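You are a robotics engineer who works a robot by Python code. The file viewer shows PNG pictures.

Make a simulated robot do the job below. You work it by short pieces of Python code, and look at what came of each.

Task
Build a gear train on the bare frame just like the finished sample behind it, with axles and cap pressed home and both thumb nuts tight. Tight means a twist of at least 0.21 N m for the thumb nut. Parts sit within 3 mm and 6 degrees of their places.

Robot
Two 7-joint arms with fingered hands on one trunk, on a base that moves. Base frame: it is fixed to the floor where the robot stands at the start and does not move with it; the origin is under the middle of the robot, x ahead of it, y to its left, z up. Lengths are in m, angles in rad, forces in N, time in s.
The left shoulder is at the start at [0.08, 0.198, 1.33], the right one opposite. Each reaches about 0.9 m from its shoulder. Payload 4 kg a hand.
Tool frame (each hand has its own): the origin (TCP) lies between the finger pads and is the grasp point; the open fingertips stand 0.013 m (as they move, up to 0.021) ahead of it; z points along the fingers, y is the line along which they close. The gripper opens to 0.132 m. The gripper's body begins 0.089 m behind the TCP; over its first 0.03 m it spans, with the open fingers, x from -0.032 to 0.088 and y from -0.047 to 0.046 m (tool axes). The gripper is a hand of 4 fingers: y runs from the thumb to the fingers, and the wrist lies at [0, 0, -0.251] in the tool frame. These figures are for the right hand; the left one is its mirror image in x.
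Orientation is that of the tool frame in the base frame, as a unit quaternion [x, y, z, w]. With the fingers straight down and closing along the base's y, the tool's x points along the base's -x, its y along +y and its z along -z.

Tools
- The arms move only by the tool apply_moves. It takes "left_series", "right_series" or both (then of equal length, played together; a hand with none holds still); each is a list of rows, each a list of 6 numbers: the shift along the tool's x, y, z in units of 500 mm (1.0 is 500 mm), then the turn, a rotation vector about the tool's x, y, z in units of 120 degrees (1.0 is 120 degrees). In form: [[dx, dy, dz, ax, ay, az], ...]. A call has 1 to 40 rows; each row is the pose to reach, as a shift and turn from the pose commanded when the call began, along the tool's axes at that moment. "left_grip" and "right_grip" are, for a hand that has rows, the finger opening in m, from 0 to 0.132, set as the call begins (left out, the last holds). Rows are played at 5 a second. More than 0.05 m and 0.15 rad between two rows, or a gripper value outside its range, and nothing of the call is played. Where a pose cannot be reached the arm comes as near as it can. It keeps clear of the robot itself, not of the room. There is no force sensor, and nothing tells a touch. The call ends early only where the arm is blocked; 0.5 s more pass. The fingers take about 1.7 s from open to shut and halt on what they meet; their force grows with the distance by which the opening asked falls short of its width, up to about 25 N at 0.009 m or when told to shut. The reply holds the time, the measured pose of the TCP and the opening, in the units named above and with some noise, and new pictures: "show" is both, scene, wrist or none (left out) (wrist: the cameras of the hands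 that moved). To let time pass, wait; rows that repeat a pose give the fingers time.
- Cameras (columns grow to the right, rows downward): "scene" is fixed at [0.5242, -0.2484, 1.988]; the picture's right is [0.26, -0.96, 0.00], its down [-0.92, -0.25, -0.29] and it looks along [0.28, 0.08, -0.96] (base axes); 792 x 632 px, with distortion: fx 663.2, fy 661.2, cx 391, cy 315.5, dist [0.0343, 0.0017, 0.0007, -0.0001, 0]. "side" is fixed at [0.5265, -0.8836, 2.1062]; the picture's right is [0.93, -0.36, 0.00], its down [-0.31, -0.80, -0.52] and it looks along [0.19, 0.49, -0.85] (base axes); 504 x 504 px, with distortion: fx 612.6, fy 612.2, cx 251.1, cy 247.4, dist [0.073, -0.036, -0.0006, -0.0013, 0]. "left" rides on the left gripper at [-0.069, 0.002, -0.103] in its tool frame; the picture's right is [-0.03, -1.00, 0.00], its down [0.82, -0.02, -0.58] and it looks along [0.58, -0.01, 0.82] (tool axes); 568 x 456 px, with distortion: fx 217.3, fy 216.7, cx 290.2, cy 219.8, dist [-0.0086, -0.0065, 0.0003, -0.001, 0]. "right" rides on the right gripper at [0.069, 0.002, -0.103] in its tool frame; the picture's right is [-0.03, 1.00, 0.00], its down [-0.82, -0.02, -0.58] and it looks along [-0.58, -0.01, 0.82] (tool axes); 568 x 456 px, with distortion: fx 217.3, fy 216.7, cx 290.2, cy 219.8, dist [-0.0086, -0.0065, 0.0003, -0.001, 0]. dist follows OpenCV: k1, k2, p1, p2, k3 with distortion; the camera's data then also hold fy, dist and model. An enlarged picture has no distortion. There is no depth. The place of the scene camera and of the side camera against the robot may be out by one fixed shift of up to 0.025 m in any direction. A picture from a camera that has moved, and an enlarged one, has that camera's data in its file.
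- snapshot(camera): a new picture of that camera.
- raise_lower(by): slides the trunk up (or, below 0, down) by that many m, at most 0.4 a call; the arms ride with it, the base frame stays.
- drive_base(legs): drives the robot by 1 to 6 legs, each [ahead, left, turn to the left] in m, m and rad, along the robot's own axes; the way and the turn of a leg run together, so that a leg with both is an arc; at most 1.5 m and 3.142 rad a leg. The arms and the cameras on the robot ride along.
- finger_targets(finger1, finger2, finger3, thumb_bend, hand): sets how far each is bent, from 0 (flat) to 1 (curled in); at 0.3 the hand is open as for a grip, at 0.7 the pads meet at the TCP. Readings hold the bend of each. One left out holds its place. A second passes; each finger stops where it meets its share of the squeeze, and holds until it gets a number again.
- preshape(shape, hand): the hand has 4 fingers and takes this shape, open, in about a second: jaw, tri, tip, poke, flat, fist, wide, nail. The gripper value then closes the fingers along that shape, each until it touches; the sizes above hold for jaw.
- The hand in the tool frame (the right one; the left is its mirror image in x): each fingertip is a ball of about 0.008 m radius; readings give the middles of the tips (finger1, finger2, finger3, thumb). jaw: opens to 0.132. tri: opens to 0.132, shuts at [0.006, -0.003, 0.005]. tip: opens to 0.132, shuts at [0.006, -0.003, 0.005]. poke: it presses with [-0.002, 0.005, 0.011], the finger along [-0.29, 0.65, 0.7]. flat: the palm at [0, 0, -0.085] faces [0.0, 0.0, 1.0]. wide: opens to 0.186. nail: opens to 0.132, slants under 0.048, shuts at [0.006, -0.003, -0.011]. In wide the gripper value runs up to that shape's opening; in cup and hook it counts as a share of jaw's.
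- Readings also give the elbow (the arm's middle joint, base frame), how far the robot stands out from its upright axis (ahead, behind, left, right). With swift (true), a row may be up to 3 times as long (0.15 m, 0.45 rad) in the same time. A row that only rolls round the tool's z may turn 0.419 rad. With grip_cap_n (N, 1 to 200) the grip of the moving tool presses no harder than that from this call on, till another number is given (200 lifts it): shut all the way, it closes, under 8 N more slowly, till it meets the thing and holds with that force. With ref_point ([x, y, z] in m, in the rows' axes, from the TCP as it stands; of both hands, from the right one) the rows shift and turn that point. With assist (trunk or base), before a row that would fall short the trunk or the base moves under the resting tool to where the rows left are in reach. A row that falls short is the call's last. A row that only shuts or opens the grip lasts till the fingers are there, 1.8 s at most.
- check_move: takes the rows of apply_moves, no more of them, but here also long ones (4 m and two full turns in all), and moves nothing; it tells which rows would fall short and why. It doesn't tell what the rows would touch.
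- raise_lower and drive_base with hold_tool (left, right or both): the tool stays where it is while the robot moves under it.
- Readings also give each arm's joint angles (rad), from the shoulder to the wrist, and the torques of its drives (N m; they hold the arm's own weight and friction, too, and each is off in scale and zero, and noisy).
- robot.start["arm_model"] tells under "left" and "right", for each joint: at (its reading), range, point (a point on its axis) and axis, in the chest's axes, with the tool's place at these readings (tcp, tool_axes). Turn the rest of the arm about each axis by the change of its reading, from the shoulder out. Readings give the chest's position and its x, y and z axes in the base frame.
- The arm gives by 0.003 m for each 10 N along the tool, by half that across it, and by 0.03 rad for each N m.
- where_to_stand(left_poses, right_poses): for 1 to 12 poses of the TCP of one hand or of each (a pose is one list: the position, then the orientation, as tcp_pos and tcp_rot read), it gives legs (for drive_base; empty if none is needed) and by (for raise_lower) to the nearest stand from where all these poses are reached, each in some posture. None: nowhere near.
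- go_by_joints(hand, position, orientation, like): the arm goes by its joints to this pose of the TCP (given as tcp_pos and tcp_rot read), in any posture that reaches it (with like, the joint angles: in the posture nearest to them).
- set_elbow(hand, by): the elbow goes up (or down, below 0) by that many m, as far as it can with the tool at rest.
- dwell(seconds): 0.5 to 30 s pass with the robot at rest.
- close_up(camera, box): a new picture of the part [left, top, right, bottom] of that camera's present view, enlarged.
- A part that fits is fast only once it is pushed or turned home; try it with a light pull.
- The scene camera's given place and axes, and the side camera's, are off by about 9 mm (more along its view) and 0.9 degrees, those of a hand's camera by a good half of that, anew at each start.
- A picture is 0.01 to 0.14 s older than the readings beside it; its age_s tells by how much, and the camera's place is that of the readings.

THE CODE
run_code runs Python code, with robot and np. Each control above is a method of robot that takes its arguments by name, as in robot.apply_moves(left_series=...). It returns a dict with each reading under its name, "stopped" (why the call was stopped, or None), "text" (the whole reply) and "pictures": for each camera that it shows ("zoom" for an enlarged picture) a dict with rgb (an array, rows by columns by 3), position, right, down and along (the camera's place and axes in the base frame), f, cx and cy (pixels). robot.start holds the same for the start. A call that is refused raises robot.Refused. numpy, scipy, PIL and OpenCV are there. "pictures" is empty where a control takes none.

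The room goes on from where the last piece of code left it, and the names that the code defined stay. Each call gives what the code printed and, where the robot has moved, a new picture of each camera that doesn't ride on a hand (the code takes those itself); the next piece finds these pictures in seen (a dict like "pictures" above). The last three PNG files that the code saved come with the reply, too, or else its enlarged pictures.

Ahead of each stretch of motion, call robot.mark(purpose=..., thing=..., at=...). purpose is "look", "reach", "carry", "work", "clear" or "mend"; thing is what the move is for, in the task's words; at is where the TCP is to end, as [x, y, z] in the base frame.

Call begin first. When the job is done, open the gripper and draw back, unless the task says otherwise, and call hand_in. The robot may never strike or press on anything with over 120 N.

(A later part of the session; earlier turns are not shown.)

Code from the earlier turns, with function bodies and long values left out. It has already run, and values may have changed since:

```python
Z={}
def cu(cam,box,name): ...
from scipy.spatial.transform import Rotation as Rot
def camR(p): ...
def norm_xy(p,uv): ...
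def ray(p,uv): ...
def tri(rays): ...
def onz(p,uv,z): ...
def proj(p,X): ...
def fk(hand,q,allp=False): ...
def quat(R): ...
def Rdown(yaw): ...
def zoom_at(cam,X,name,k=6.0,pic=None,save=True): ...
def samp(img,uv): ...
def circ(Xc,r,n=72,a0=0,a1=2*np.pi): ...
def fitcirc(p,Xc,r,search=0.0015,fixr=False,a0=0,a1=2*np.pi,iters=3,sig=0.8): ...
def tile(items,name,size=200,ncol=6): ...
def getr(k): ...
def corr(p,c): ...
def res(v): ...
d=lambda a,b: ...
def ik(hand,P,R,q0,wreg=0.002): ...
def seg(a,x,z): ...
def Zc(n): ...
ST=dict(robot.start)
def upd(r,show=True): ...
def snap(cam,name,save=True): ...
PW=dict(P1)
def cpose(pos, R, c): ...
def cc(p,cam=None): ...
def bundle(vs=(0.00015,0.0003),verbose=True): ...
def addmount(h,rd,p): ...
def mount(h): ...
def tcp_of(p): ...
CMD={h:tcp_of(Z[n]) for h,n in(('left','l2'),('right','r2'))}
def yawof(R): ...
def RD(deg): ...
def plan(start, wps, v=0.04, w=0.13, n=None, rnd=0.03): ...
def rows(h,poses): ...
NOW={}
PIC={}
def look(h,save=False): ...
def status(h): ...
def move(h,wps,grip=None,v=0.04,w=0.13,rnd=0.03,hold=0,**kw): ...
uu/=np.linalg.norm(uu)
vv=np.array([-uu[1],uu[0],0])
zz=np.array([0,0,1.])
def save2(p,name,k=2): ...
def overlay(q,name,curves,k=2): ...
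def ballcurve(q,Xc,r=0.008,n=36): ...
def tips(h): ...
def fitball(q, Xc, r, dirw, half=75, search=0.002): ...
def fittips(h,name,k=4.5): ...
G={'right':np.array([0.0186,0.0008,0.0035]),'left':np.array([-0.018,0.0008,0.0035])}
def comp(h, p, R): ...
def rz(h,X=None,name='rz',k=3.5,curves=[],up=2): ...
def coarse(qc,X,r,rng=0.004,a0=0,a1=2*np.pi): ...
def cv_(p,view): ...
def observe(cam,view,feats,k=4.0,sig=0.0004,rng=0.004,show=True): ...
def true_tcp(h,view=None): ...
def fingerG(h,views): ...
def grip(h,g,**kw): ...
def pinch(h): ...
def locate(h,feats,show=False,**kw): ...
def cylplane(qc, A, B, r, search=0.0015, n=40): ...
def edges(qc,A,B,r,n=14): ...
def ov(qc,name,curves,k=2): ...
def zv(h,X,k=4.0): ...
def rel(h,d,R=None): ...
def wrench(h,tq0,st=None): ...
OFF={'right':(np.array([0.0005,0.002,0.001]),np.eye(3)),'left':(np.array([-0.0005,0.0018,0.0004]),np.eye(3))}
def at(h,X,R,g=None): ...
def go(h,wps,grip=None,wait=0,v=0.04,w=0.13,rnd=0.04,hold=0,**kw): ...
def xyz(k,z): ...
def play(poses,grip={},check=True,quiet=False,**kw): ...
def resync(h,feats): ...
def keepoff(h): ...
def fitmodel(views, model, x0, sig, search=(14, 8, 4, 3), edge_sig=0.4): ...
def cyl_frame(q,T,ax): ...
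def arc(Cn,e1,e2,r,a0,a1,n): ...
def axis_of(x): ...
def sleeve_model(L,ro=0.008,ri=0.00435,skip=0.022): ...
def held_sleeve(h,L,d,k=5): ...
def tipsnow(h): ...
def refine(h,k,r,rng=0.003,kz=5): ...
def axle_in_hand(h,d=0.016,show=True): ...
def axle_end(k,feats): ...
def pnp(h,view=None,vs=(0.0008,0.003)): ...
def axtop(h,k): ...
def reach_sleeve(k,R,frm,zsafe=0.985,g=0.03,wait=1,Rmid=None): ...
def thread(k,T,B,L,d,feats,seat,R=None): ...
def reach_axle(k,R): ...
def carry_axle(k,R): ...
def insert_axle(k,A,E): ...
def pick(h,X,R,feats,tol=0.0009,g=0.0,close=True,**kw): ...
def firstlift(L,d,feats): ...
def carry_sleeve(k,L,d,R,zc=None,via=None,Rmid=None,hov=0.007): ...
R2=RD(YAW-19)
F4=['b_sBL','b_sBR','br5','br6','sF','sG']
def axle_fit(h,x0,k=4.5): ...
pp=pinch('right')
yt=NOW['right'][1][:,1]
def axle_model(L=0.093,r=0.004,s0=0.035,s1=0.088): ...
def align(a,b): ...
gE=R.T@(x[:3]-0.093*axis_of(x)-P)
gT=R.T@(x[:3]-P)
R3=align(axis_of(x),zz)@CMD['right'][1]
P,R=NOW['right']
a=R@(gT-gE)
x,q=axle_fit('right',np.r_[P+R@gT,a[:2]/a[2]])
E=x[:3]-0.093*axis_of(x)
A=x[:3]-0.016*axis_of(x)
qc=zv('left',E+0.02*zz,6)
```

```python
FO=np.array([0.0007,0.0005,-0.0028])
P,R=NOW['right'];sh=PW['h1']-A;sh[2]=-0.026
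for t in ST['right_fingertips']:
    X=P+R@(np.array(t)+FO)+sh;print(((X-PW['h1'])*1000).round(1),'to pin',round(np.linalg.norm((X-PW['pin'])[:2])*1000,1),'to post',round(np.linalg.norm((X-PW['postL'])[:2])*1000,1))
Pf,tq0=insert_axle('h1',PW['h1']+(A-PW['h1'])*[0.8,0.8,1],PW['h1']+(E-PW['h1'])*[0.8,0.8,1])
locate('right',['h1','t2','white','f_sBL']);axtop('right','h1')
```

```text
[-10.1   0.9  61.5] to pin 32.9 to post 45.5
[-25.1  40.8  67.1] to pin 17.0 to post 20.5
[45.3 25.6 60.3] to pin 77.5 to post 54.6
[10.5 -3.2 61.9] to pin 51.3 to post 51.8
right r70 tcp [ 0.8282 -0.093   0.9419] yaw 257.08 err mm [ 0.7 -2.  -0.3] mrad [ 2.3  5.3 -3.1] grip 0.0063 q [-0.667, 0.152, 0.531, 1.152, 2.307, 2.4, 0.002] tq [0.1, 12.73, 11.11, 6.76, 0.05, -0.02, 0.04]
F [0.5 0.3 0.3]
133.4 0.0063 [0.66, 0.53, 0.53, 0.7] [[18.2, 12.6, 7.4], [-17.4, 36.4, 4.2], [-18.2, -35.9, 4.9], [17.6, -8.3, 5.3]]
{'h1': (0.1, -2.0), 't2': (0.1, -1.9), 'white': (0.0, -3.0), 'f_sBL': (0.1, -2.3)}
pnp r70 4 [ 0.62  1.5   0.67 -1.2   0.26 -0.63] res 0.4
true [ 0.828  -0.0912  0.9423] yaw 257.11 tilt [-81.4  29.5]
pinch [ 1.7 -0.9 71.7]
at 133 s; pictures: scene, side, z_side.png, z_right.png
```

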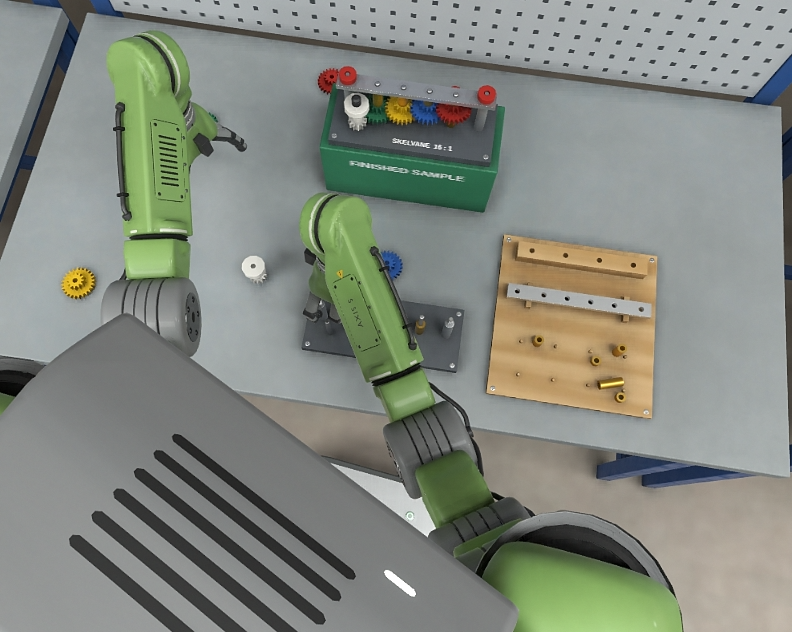

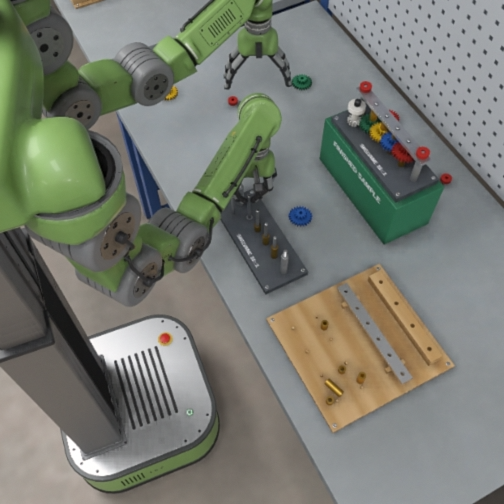

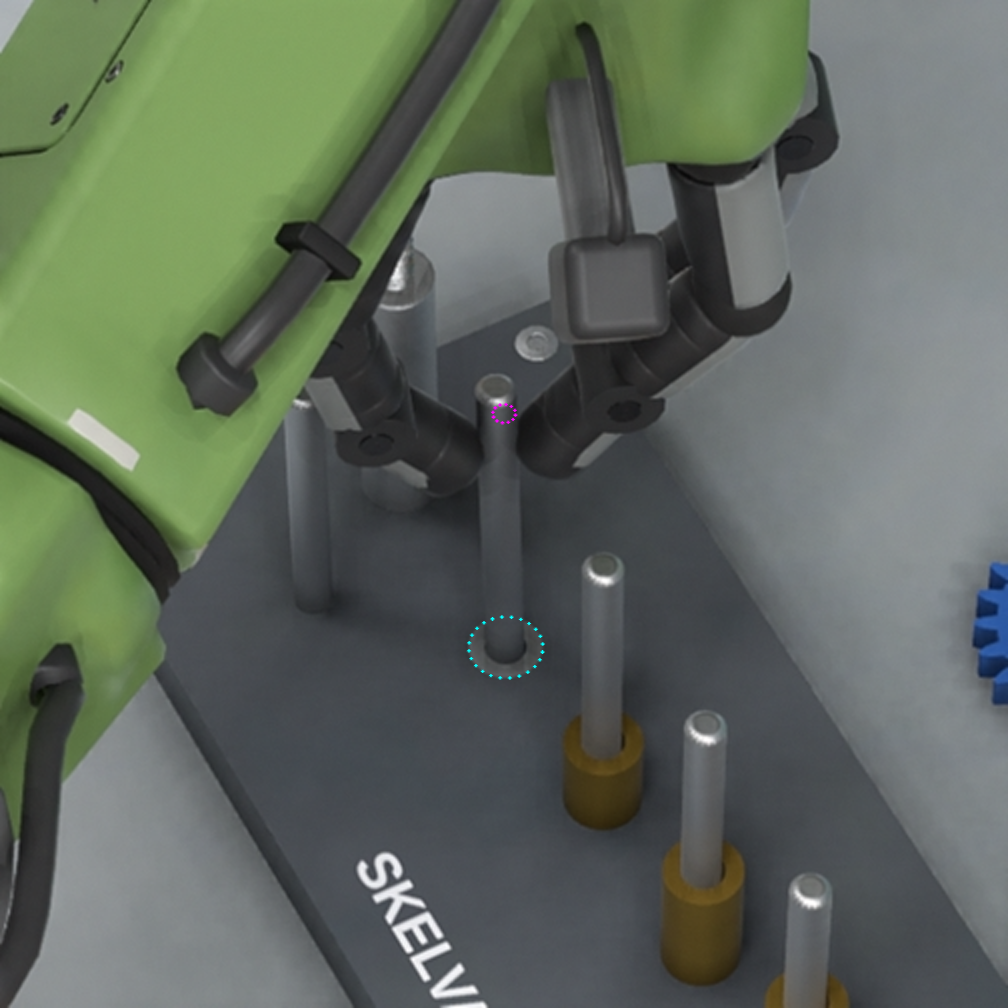

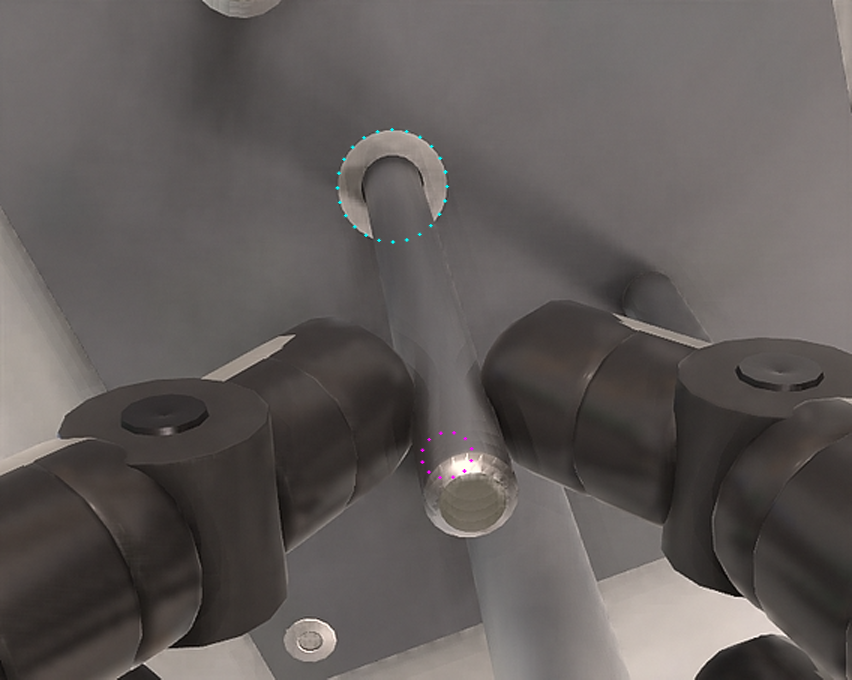

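```python
cx=np.array([0.0007,-0.0003,0])
play({'right':[Pf(0.009,cx),Pf(0.012,cx),Pf(0.015,cx),Pf(0.018,cx)]},grip_cap_n=12);print('F',wrench('right',tq0).round(1));tipsnow('right')
locate('right',['h1','t2','white','f_sBL']);axtop('right','h1')
```

```text
right r71 tcp [ 0.8307 -0.0935  0.9308] yaw 257.14 err mm [ 2.5 -2.2 -0.3] mrad [ 1.4  4.7 -2. ] grip 0.0058 q [-0.663, 0.168, 0.494, 1.145, 2.342, 2.347, 0.035] tq [-0.42, 11.94, 10.4, 6.33, -0.1, 0.1, -0.08]
F [-0.1  0.8 -1.2]
134.6 0.0058 [0.66, 0.53, 0.53, 0.7] [[18.2, 12.6, 7.4], [-17.4, 36.4, 4.2], [-18.2, -35.9, 4.9], [18.5, -7.6, 5.1]]
{'h1': (1.5, -1.9), 't2': (1.5, -1.8), 'white': (1.4, -2.1), 'f_sBL': (1.5, -2.0)}
pnp r71 4 [ 1.93  0.93  0.94 -0.9  -0.1   0.04] res 0.4
true [ 0.8292 -0.0917  0.9308] yaw 257.13 tilt [-80.9  28.2]
pinch [ 2.9 -1.3 60.2]
at 135 s; pictures: scene, side, z_side.png, z_right.png
```

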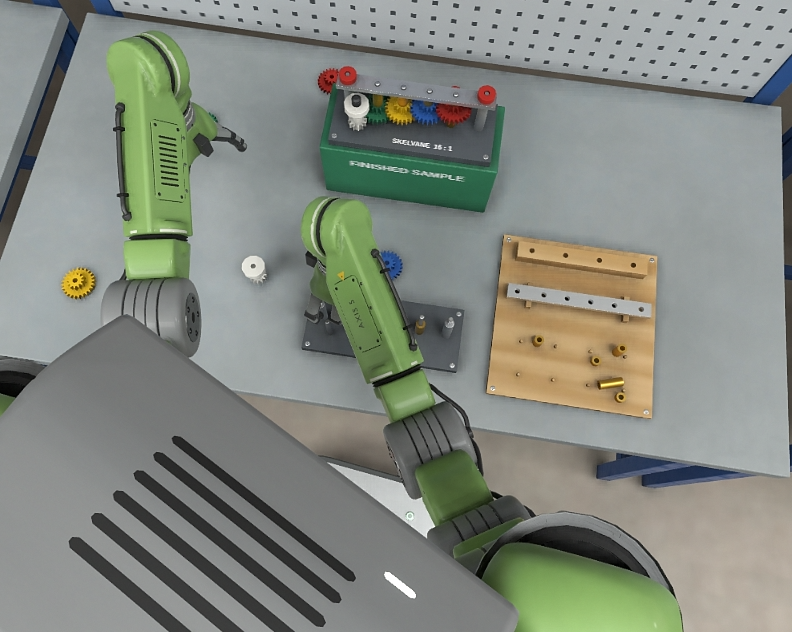

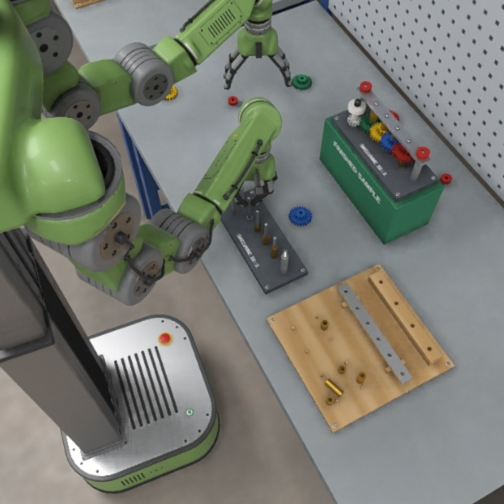

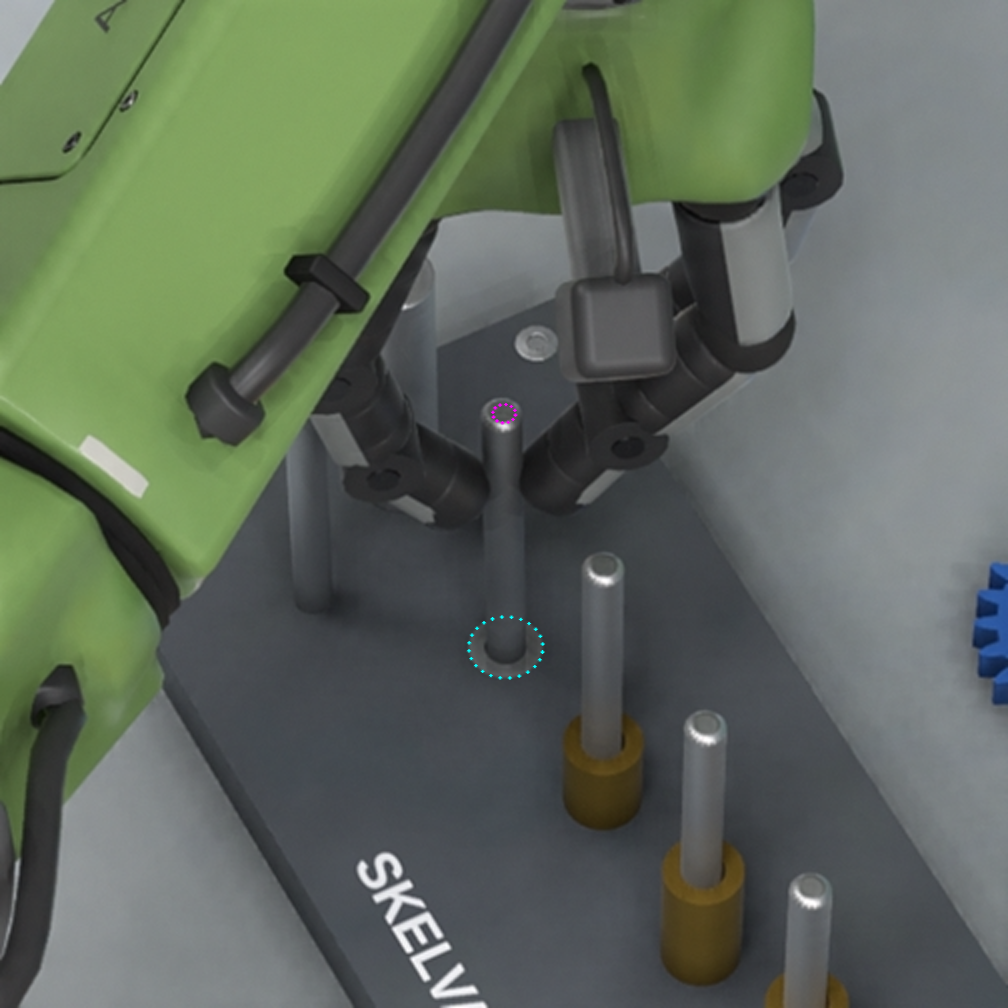

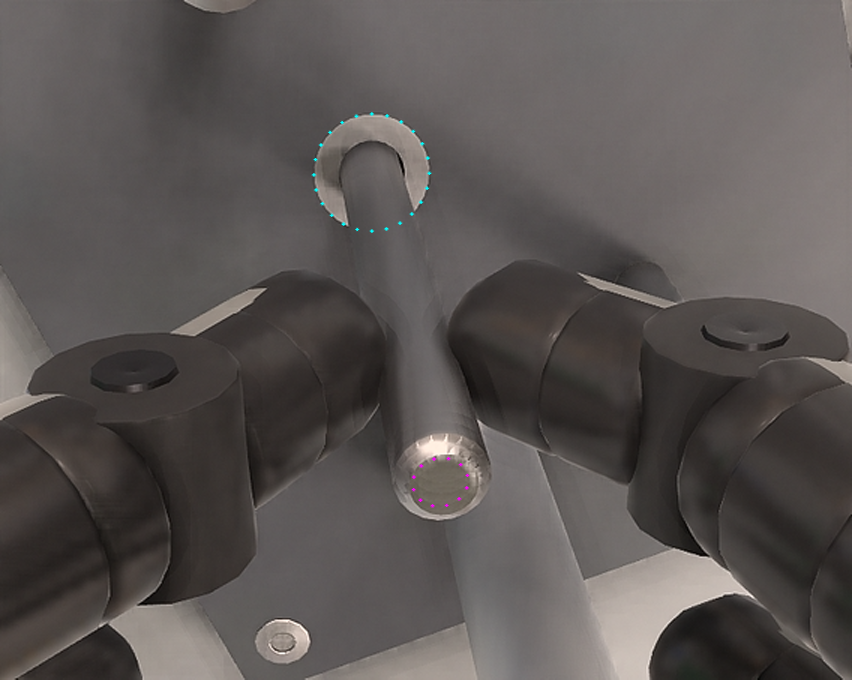

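```python
upd(robot.finger_targets(finger1=0.76,thumb_bend=0.76,hand='right'));tipsnow('right')
play({'right':[Pf(0.018,cx),Pf(0.021,cx),Pf(0.024,cx)]});print('F',wrench('right',tq0).round(1));tipsnow('right')
locate('right',['h1','t2','white','f_sBL']);axtop('right','h1')
```

```text
135.4 0.0039 [0.65, 0.53, 0.53, 0.72] [[18.0, 14.7, 7.0], [-17.4, 36.4, 4.2], [-18.2, -35.9, 4.9], [19.2, -2.9, 2.7]]
right r72 tcp [ 0.8295 -0.0929  0.9286] yaw 257.08 err mm [ 1.2 -1.6  3.4] mrad [ 0.2  3.5 -3.1] grip 0.004 q [-0.663, 0.175, 0.48, 1.14, 2.353, 2.33, 0.044] tq [-1.75, 9.24, 7.74, 4.04, 0.35, -0.01, 0.04]
F [  0.4   4.9 -10.2]
136.3 0.004 [0.65, 0.53, 0.53, 0.72] [[18.0, 14.7, 7.0], [-17.4, 36.4, 4.2], [-18.2, -35.9, 4.9], [18.4, -2.6, 2.0]]
{'h1': (-1.1, -1.0), 't2': (-1.0, -1.0), 'white': (-0.8, -0.5), 'f_sBL': (-0.9, -0.9)}
pnp r72 4 [-0.81  0.69  1.17 -1.15  0.45 -1.09] res 0.5
true [ 0.8305 -0.0918  0.928 ] yaw 257.14 tilt [-79.5  27.3]
pinch [ 4.2 -1.5 57.4]
at 136 s; pictures: scene, side, z_side.png, z_right.png
```

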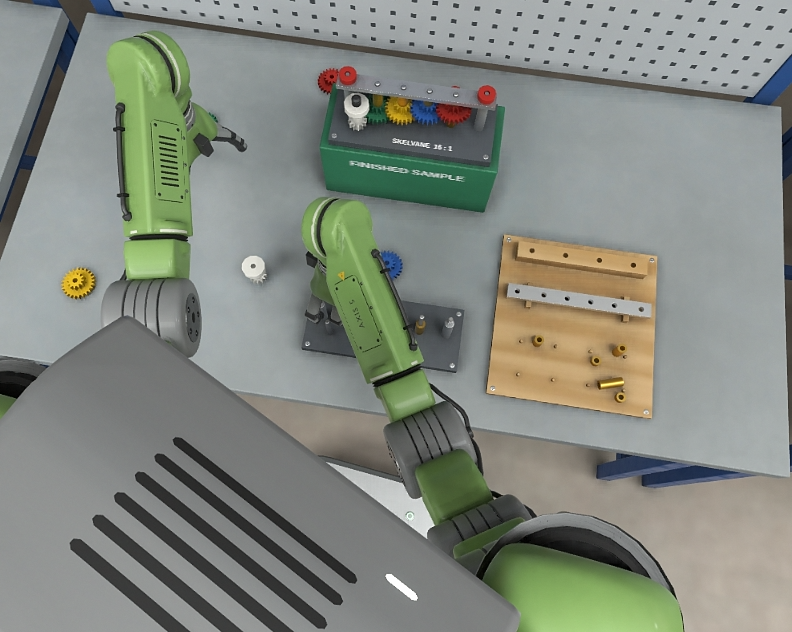

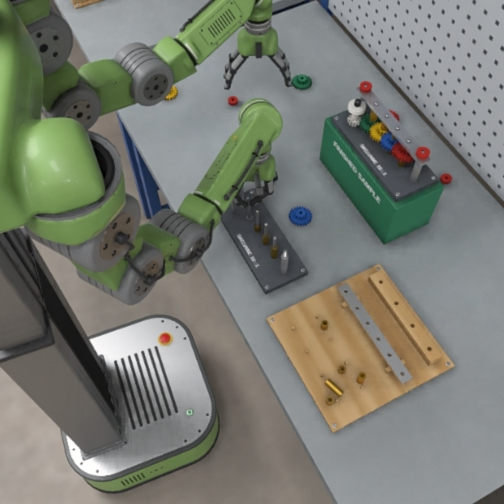

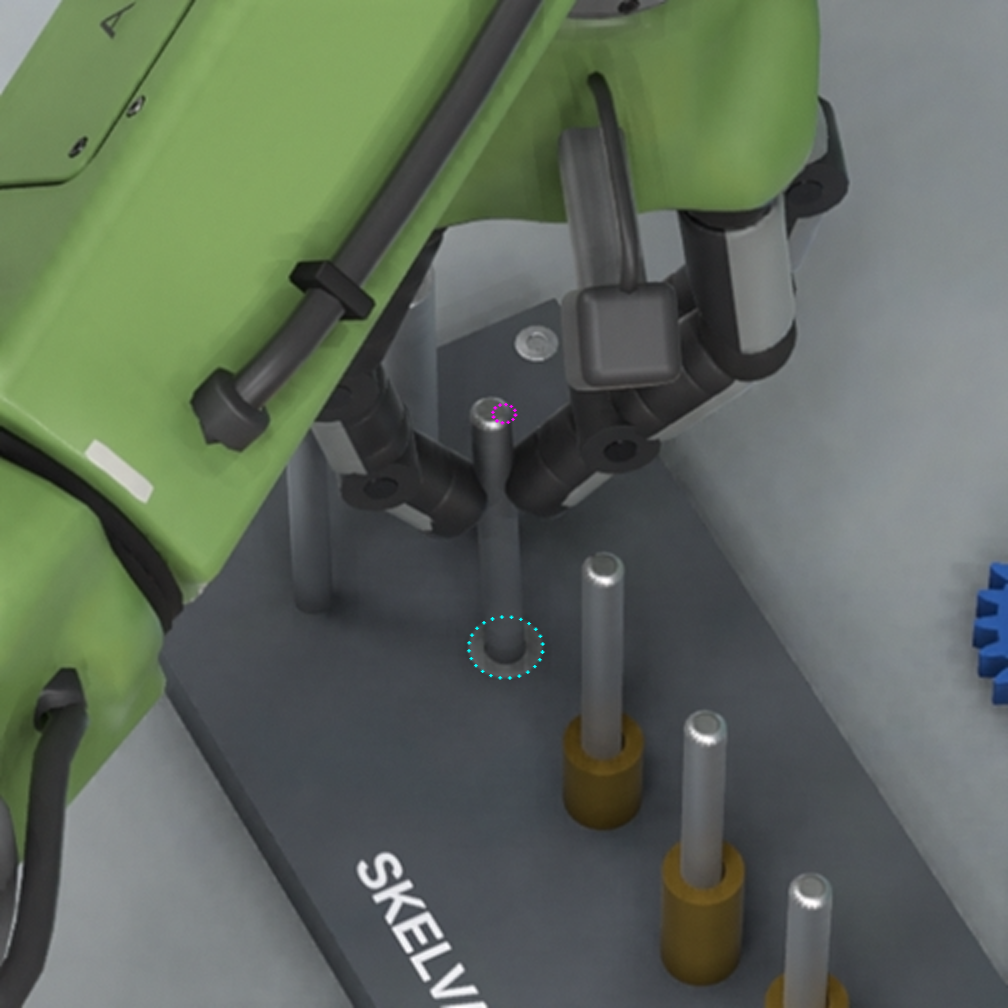

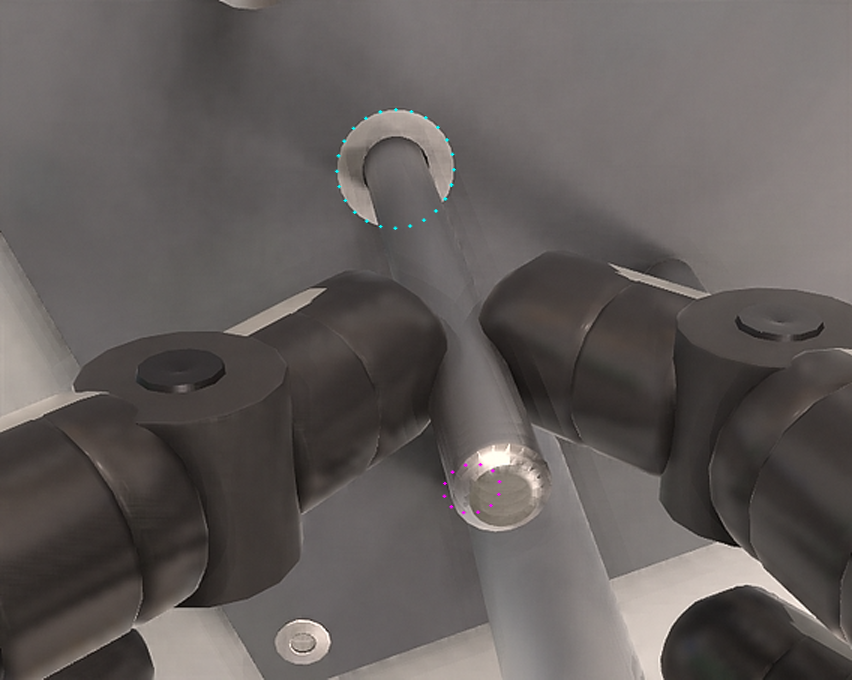

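```python
cx=cx-0.0021*R2[:,1]
play({'right':[Pf(0.024,cx),Pf(0.0245,cx)]});print('F',wrench('right',tq0).round(1));tipsnow('right')
locate('right',['h1','t2','white','f_sBL']);axtop('right','h1');import shutil;shutil.copy('z_right.png','z_pre.png')
play({'right':[Pf(0.020,cx),Pf(0.016,cx)]});print('F',wrench('right',tq0).round(1));tipsnow('right')
locate('right',['h1','t2','white','f_sBL']);axtop('right','h1')
```

```text
right r73 tcp [ 0.8322 -0.0931  0.9266] yaw 257.12 err mm [ 1.9 -1.3  1.9] mrad [-1.1  4.9 -2.4] grip 0.0041 q [-0.66, 0.185, 0.475, 1.131, 2.356, 2.325, 0.044] tq [-1.43, 10.26, 8.86, 5.05, 0.26, -0.2, 0.02]
F [ 0.7  4.1 -7.4]
136.9 0.0041 [0.65, 0.53, 0.53, 0.72] [[18.4, 16.0, 6.2], [-17.4, 36.4, 4.2], [-18.2, -35.9, 4.9], [18.7, -1.8, 1.7]]
{'h1': (-0.6, -1.1), 't2': (-0.6, -0.9), 'white': (-0.7, -2.3), 'f_sBL': (-0.7, -1.4)}
pnp r73 4 [-0.34  0.88  0.25 -1.75  0.32 -0.46] res 0.1
true [ 0.8328 -0.0921  0.927 ] yaw 257.14 tilt [-80.9  26.5]
pinch [ 6.4 -1.8 56.4]
right r74 tcp [ 0.8322 -0.0934  0.9298] yaw 257.10 err mm [ 1.9 -1.6 -3.4] mrad [ 1.8  5.2 -2.7] grip 0.0043 q [-0.66, 0.171, 0.492, 1.143, 2.344, 2.344, 0.031] tq [-1.33, 14.48, 12.93, 8.26, 0.42, 0.31, 0.07]
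F [-1.1  2.4  4.5]
137.6 0.0043 [0.65, 0.53, 0.53, 0.72] [[17.9, 15.4, 8.0], [-17.4, 36.4, 4.2], [-18.2, -35.9, 4.9], [18.9, -2.3, 3.0]]
{'h1': (0.4, -1.2), 't2': (0.3, -1.1), 'white': (0.6, -1.7), 'f_sBL': (0.5, -1.4)}
pnp r74 4 [ 0.45  0.78  0.46 -0.57  1.65 -0.81] res 0.4
true [ 0.8319 -0.0923  0.93  ] yaw 257.19 tilt [-82.4  28.5]
pinch [ 5.5 -2.  59.4]
at 138 s; pictures: scene, side, z_pre.png, z_side.png, z_right.png
```

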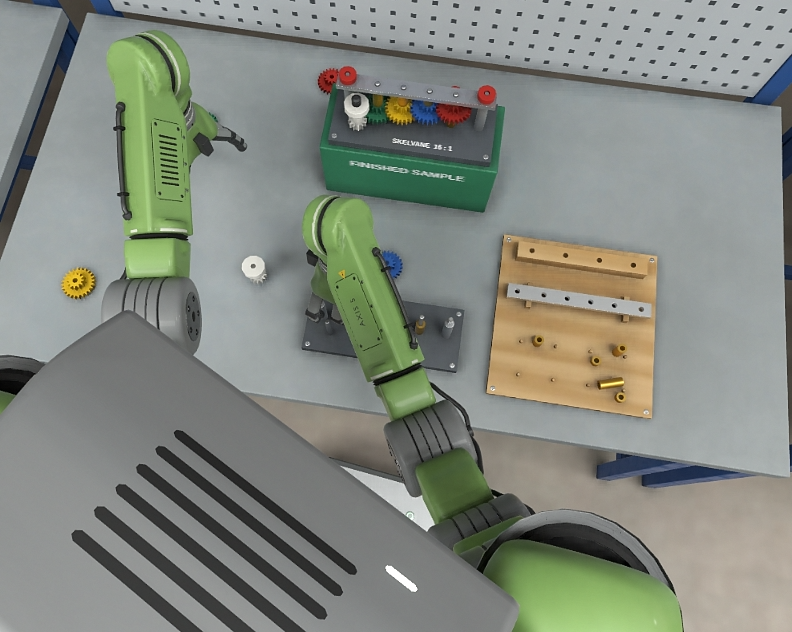

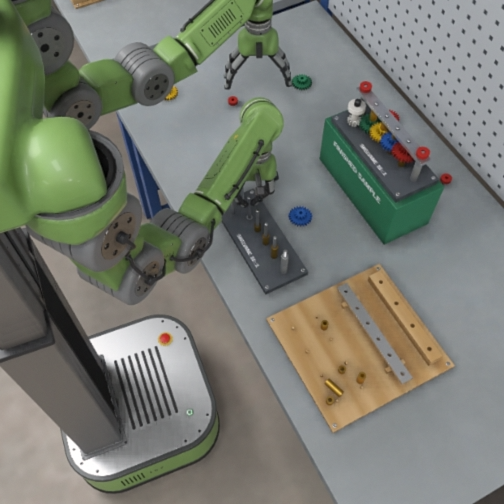

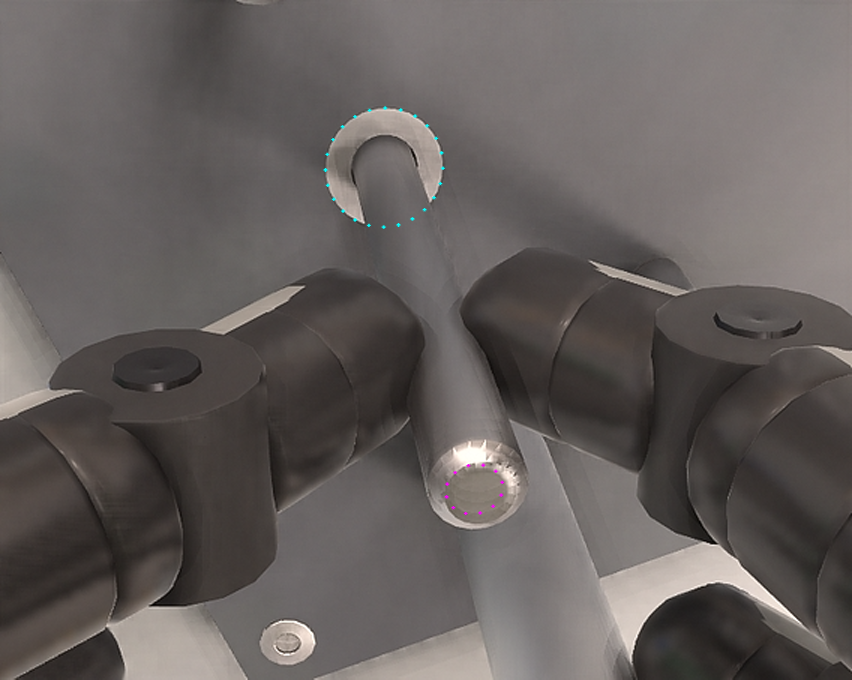

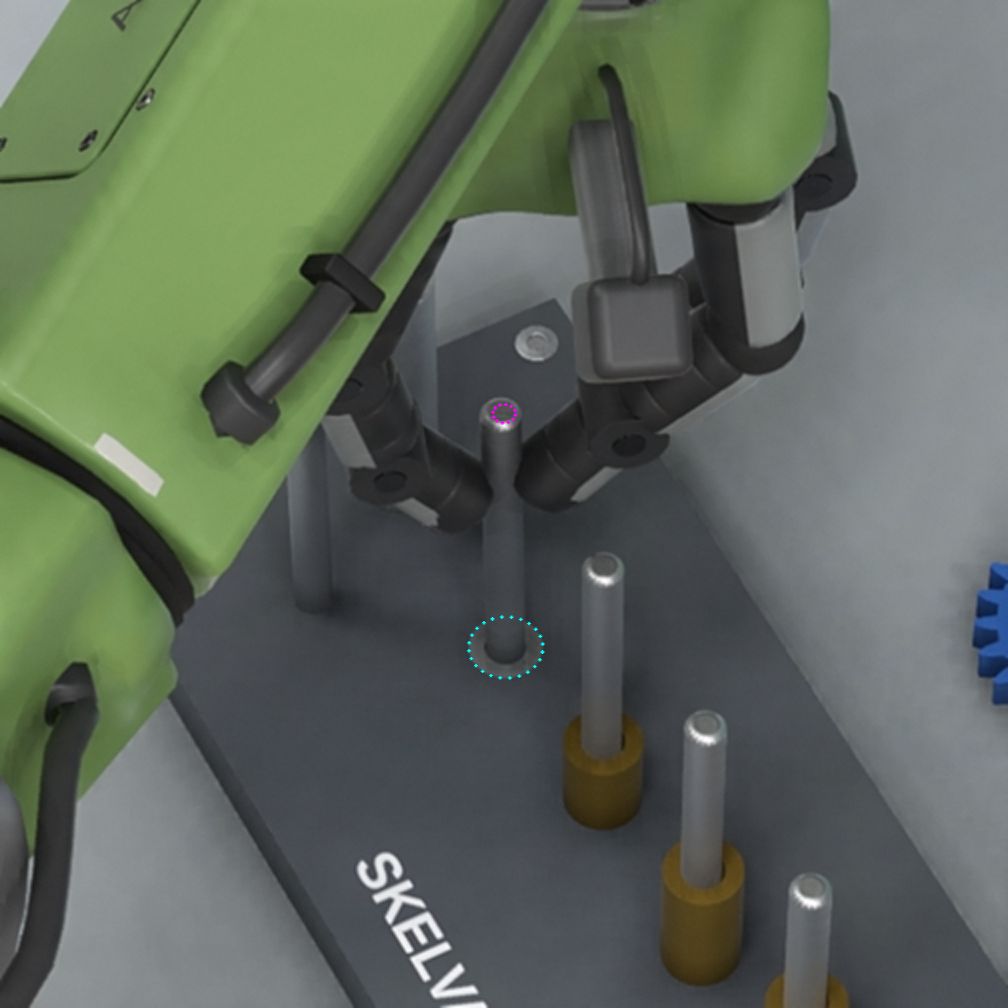

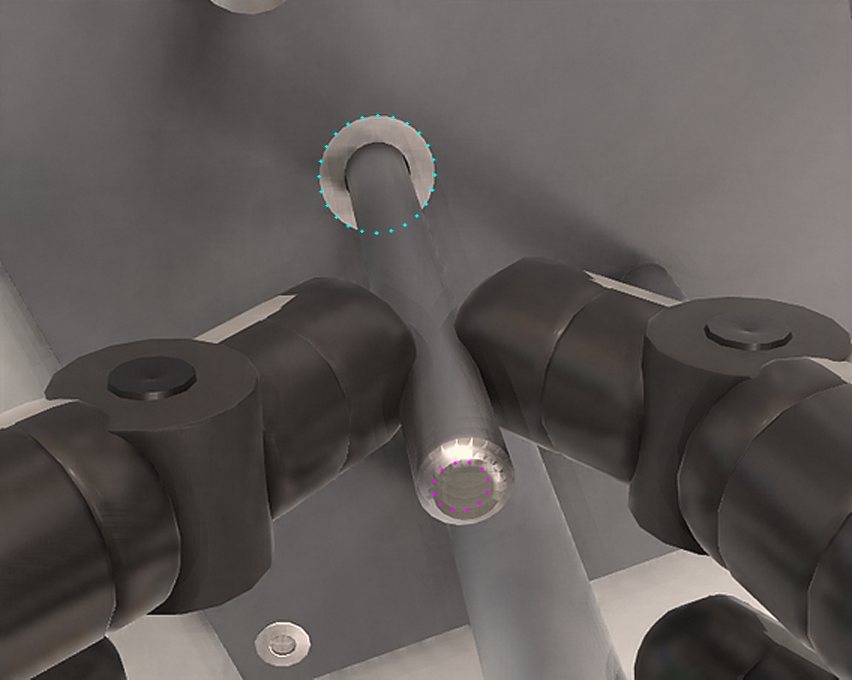

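```python
def tool_on_plane(p,uv2,xpl):
    o,d=ray(cc(p),(np.array(uv2)+0.5)/2-0.5);P,R=tcp_of(p);o=R.T@(o-P)-FO;d=R.T@d;return (o+d*(xpl-o[0])/d[0])*1000
for n,pts in (('r3',[(741,348),(856,418),(430,360)]),('r1',[(888,355),(938,433),(258,369)]),('r7',[(685,345),(801,410),(487,358)])):
    print(n,[tool_on_plane(Z[n],u,0.0285).round(1) for u in pts])
print('far',tool_on_plane(Z['r3'],(713,476),-0.0075),tool_on_plane(Z['r3'],(440,478),-0.0075))
qs=zv('scene',[0.83,-0.56,0.87],6);qd=zv('side',[0.83,-0.56,0.87],6)
def lying_model(x,q,L=0.04,r=0.008):
    Cn=np.array([x[0],x[1],x[2]]);ax=np.array([np.cos(x[3]),np.sin(x[3]),x[4]]);ax/=np.linalg.norm(ax);e1,e2,dist=cyl_frame(q,Cn,ax);al=np.arccos(r/dist);out=[]
    for sg in(1,-1):
        out.append(Cn+r*(np.cos(al)*e1+sg*np.sin(al)*e2)+np.outer(np.linspace(-L/2,L/2,20),ax)*0.9)
        En=Cn+sg*L/2*ax;face=(q['position']-En)@ax*sg>0
        out.append(arc(En,e1,e2,r,0,2*np.pi,40) if face else arc(En,e1,e2,r,-al,al,20))
    return out
a=onz(qs,(527/1.5,500/1.5),0.868);b=onz(qs,(735/1.5,470/1.5),0.868);print(a,b)
xE,e=fitmodel([qs,qd],lying_model,np.r_[(a+b)/2,np.arctan2((b-a)[1],(b-a)[0]),0],np.array([0.002,0.002,0.001,0.05,0.002]),search=(6,4,3));print(xE,np.degrees(xE[3])%360,e)
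pegs=[tri([ray(qs,np.array(u)/1.5),ray(qd,np.array(w)/2)])[0] for u,w in(((456,197),(669,246)),((768,243),(856,540)),((436,499),(377,400)),((753,546),(560,700)))];print(pegs)
ov(qs,'z_scene',lying_model(xE,qs)+[circ(p,0.003,12) for p in pegs],1.5);print(PW['sF'],PW['sG'],PW['sH'],PW['sB'])
```

```text
r3 [array([ 28.5,  36.8, -15. ]), array([ 28.5,  46.9, -43.9]), array([ 28.5, -30.6, -17.4])]
r1 [array([ 28.5,  66. , -20.1]), array([ 28.5,  57.3, -48.6]), array([ 28.5, -67. , -19.7])]
r7 [array([ 28.5,  25. , -12.7]), array([ 28.5,  39.1, -41.1]), array([ 28.5, -18.4, -17.1])]
far [ -7.5     35.9307 -15.4385] [ -7.5    -37.0624 -14.0038]
[ 0.8222 -0.5487  0.868 ] [ 0.8383 -0.586   0.868 ]
[ 0.8306 -0.5675  0.8675 -1.156   0.0001] 293.7635891226889 0.2422449544457781
[array([ 0.8785, -0.5263,  0.8644]), array([ 0.8853, -0.5861,  0.8645]), array([ 0.819 , -0.5331,  0.8637]), array([ 0.8258, -0.5929,  0.864 ])]
[ 0.8632 -0.5377  0.87  ] [ 0.8896 -0.571   0.8899] [ 0.8113 -0.5882  0.87  ] [ 0.8704 -0.4342  0.88  ]
at 138 s; pictures: z_scene.png
```

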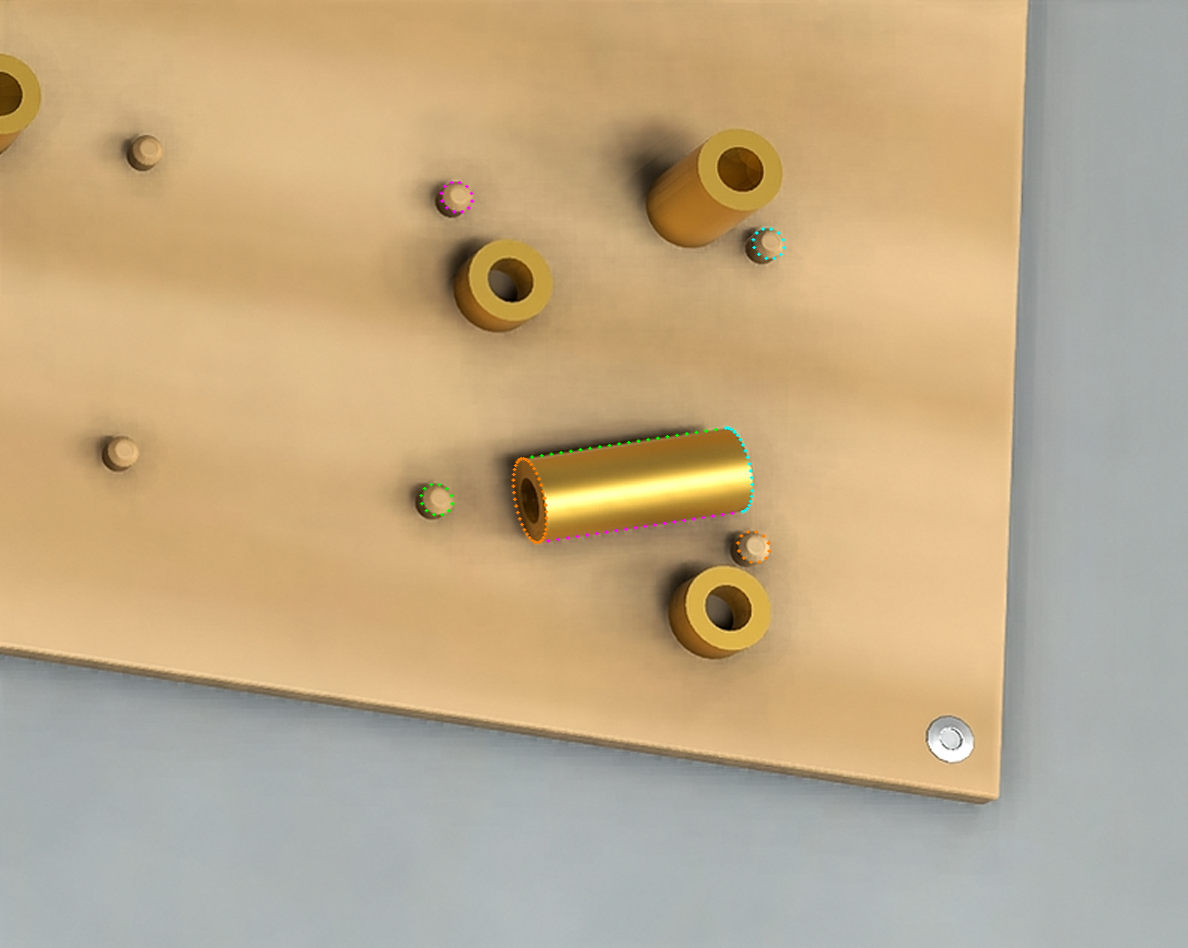

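```python
def finger_spheres(ty,x,sg):
    D=np.array([np.interp(ty,[4,10.5,22.8,74],[18.5,25,36.5,66]),np.interp(ty,[4,10.5,22.8,74],[-12,-13,-15,-20])]);Pp=np.array([np.interp(ty,[4,10.5,22.8,74],[35,39,47,57]),np.interp(ty,[4,10.5,22.8,74],[-40,-41,-44,-48.6])]);T=np.array([ty,5.]);M=np.array([33,-88.])
    S=[]
    for a,b,r in((T,D,8.2),(D,Pp,9),(Pp,M,11)):
        for t in np.linspace(0,1,8):p=a+(b-a)*t;S.append([x,sg*p[0],p[1],r])
    for p,r,w in((D,8.5,4),(Pp,10,4.5)):
        for s in(-w,w):S.append([x+s,sg*p[0],p[1],r])
    return S
def hand_spheres(h,near,far,body=True):
    m=1 if h=='right' else -1;S=[]
    for x,ty in((18,near),(-18,far)):
        for sg in(1,-1):S+=finger_spheres(ty,x*m,sg)
    if body:
        for x in np.linspace(-25,25,5):
            for y in np.linspace(-37,37,6):
                for z in(-95,-112,-128):S.append([x,y,z,11])
        for x in(60,77):
            for y in(-6,6):
                for z in(-100,-115):S.append([m*x,y,z,13])
        S+=[[m*45,0,-125,12]]+[[0,0,z,47] for z in(-160,-190,-220,-250,-280)]
    S=np.array(S,float)/1000;S[:,:3]+=FOH[h];return S
FOH={'right':FO,'left':np.array([0.0008,0.0005,-0.002])}
def dist_obs(Pw,ob):
    if ob[0]=='cyl':
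        _,c,r,z0,z1=ob;dr=np.linalg.norm(Pw[:,:2]-c[:2],axis=1)-r;dz=np.maximum(z0-Pw[:,2],Pw[:,2]-z1)
        return np.hypot(np.maximum(dr,0),np.maximum(dz,0))+np.minimum(np.maximum(dr,dz),0)
    if ob[0]=='cap':
        _,a,b,r=ob;t=np.clip((Pw-a)@(b-a)/((b-a)@(b-a)),0,1);return np.linalg.norm(Pw-a-np.outer(t,b-a),axis=1)-r
    if ob[0]=='box':
        _,c,hw=ob;d=np.abs((Pw-c)@np.array([uu,vv,zz]).T)-hw;return np.linalg.norm(np.maximum(d,0),axis=1)+np.minimum(d.max(1),0)
def clear(h,X,R,obs,conf,g=None):
    P=np.array(X)-R@(G[h] if g is None else g);best=(9,None)
    for near,far in conf:
        S=hand_spheres(h,near,far);Pw=S[:,:3]@R.T+P
        for k,ob in obs.items():best=min(best,((dist_obs(Pw,ob)-S[:,3]).min(),k))
    return round(best[0]*1000,1),best[1]
aE=np.array([np.cos(xE[3]),np.sin(xE[3]),0])
OBB={'peg%d'%i:('cyl',p,0.003,0.86,0.866) for i,p in enumerate(pegs+[PW['sD'],pegs[0]-0.06*uu,pegs[0]-0.12*uu])}
OBB.update({k:('cyl',PW[k],0.008,0.86,PW[k][2]) for k in('sB','sF','sG','sH')});OBB['E']=('cap',xE[:3]-0.017*aE,xE[:3]+0.017*aE,0.0085)
OBB['bridge']=('box',(PW['br1']+PW['br6'])/2-0.01*zz,np.array([0.123,0.013,0.01]))
for k in('sH','sF'):
    print(k,[(y,)+clear('right',xyz(k,0.8685),RD(y),{a:b for a,b in OBB.items() if a!=k},[(21,21),(17,14),(14,6)]) for y in range(120,361,10)])
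```

```text
sH [(120, np.float64(-11.7), 'E'), (130, np.float64(-11.2), 'E'), (140, np.float64(-10.1), 'E'), (150, np.float64(-8.3), 'E'), (160, np.float64(-5.9), 'E'), (170, np.float64(-5.0), 'E'), (180, np.float64(-6.8), 'E'), (190, np.float64(-6.3), 'E'), (200, np.float64(-6.8), 'E'), (210, np.float64(-9.2), 'E'), (220, np.float64(-13.2), 'E'), (230, np.float64(-15.6), 'E'), (240, np.float64(-15.5), 'E'), (250, np.float64(-13.3), 'E'), (260, np.float64(-15.2), 'E'), (270, np.float64(-15.0), 'E'), (280, np.float64(-13.1), 'E'), (290, np.float64(-11.8), 'E'), (300, np.float64(-11.7), 'E'), (310, np.float64(-11.2), 'E'), (320, np.float64(-10.1), 'E'), (330, np.float64(-8.4), 'E'), (340, np.float64(-6.0), 'E'), (350, np.float64(-3.0), 'E'), (360, np.float64(0.4), 'E')]
sF [(120, np.float64(-10.1), 'sG'), (130, np.float64(-8.1), 'sG'), (140, np.float64(-10.5), 'sG'), (150, np.float64(-12.6), 'sG'), (160, np.float64(-15.9), 'sG'), (170, np.float64(-12.0), 'sG'), (180, np.float64(-10.2), 'sG'), (190, np.float64(-4.5), 'sG'), (200, np.float64(-5.5), 'sG'), (210, np.float64(-8.9), 'sG'), (220, np.float64(-9.3), 'sG'), (230, np.float64(-8.4), 'sG'), (240, np.float64(-4.1), 'sG'), (250, np.float64(1.7), 'sG'), (260, np.float64(3.1), 'peg0'), (270, np.float64(0.8), 'peg0'), (280, np.float64(-2.0), 'peg0'), (290, np.float64(-4.5), 'peg0'), (300, np.float64(-5.7), 'peg0'), (310, np.float64(-5.7), 'peg0'), (320, np.float64(-5.5), 'peg2'), (330, np.float64(-4.6), 'peg2'), (340, np.float64(-10.1), 'E'), (350, np.float64(-15.6), 'E'), (360, np.float64(-15.5), 'E')]
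at 138 s; pictures: none, as the robot has not moved
```

```python
OFF['right']=(np.array([0.0005,-0.0005,0.0002]),np.eye(3))
robot.mark(purpose='clear',thing='axle',at=list(at('right',xyz('h1',0.98),R2)[0]))
go('right',[rel('right',0.022*zz),at('right',xyz('h1',0.98),R2)],grip=0.056,wait=1,rnd=0.02)
robot.mark(purpose='reach',thing='spacer sleeve',at=list(at('right',PW['sF'],R2)[0]))
go('right',[at('right',xyz(PW['h4'],0.985),R2),at('right',xyz(PW['sF']-0.06*uu,0.965),R2),at('right',xyz('sF',0.915),R2),at('right',xyz('sF',0.886),R2)],grip=0.026)
FB=['b_sFL','b_sFR','br1','br2','br3','br4','br5','br6','sB','sF','sG','sH']
locate('right',FB,show=True);keepoff('right');print(pinch('right')-PW['sF']);save2(PIC['right'],'R',1.5)
```

```text
right r75 tcp [ 0.8255 -0.0923  0.9827] yaw 257.05 err mm [-0.1 -2.6  0.7] mrad [ 0.5  0.6 -4. ] grip 0.0497 q [-0.71, 0.079, 0.67, 1.197, 2.135, 2.531, -0.075] tq [-0.62, 12.04, 11.26, 6.35, -0.05, -0.01, -0.01]
right r76 tcp [ 0.8694 -0.5199  0.8868] yaw 257.28 err mm [ 2.1 -0.7 -1.2] mrad [0.3 3.6 0.1] grip 0.0273 q [0.332, -0.098, 0.642, 1.171, 2.41, 2.124, -0.838] tq [-0.81, 9.13, 10.75, 6.72, -0.09, -0.06, 0.04]
{'br1': (1.2, 1.0), 'br2': (1.3, 0.6), 'br5': (1.2, -0.4), 'br6': (1.2, -0.5), 'sB': (0.6, 0.4), 'sF': (0.6, -0.4), 'sG': (0.9, -0.5), 'sH': (0.5, -0.7)}
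pnp r76 8 [ 0.9   0.21  0.84  1.54 -1.41  0.42] res 1.1
true [ 0.8689 -0.5192  0.8861] yaw 257.22 tilt [-3.1 -1.5]
[0.001  0.0005 0.0139]
at 143 s; pictures: scene, side, fit_r76.png, R.png
```

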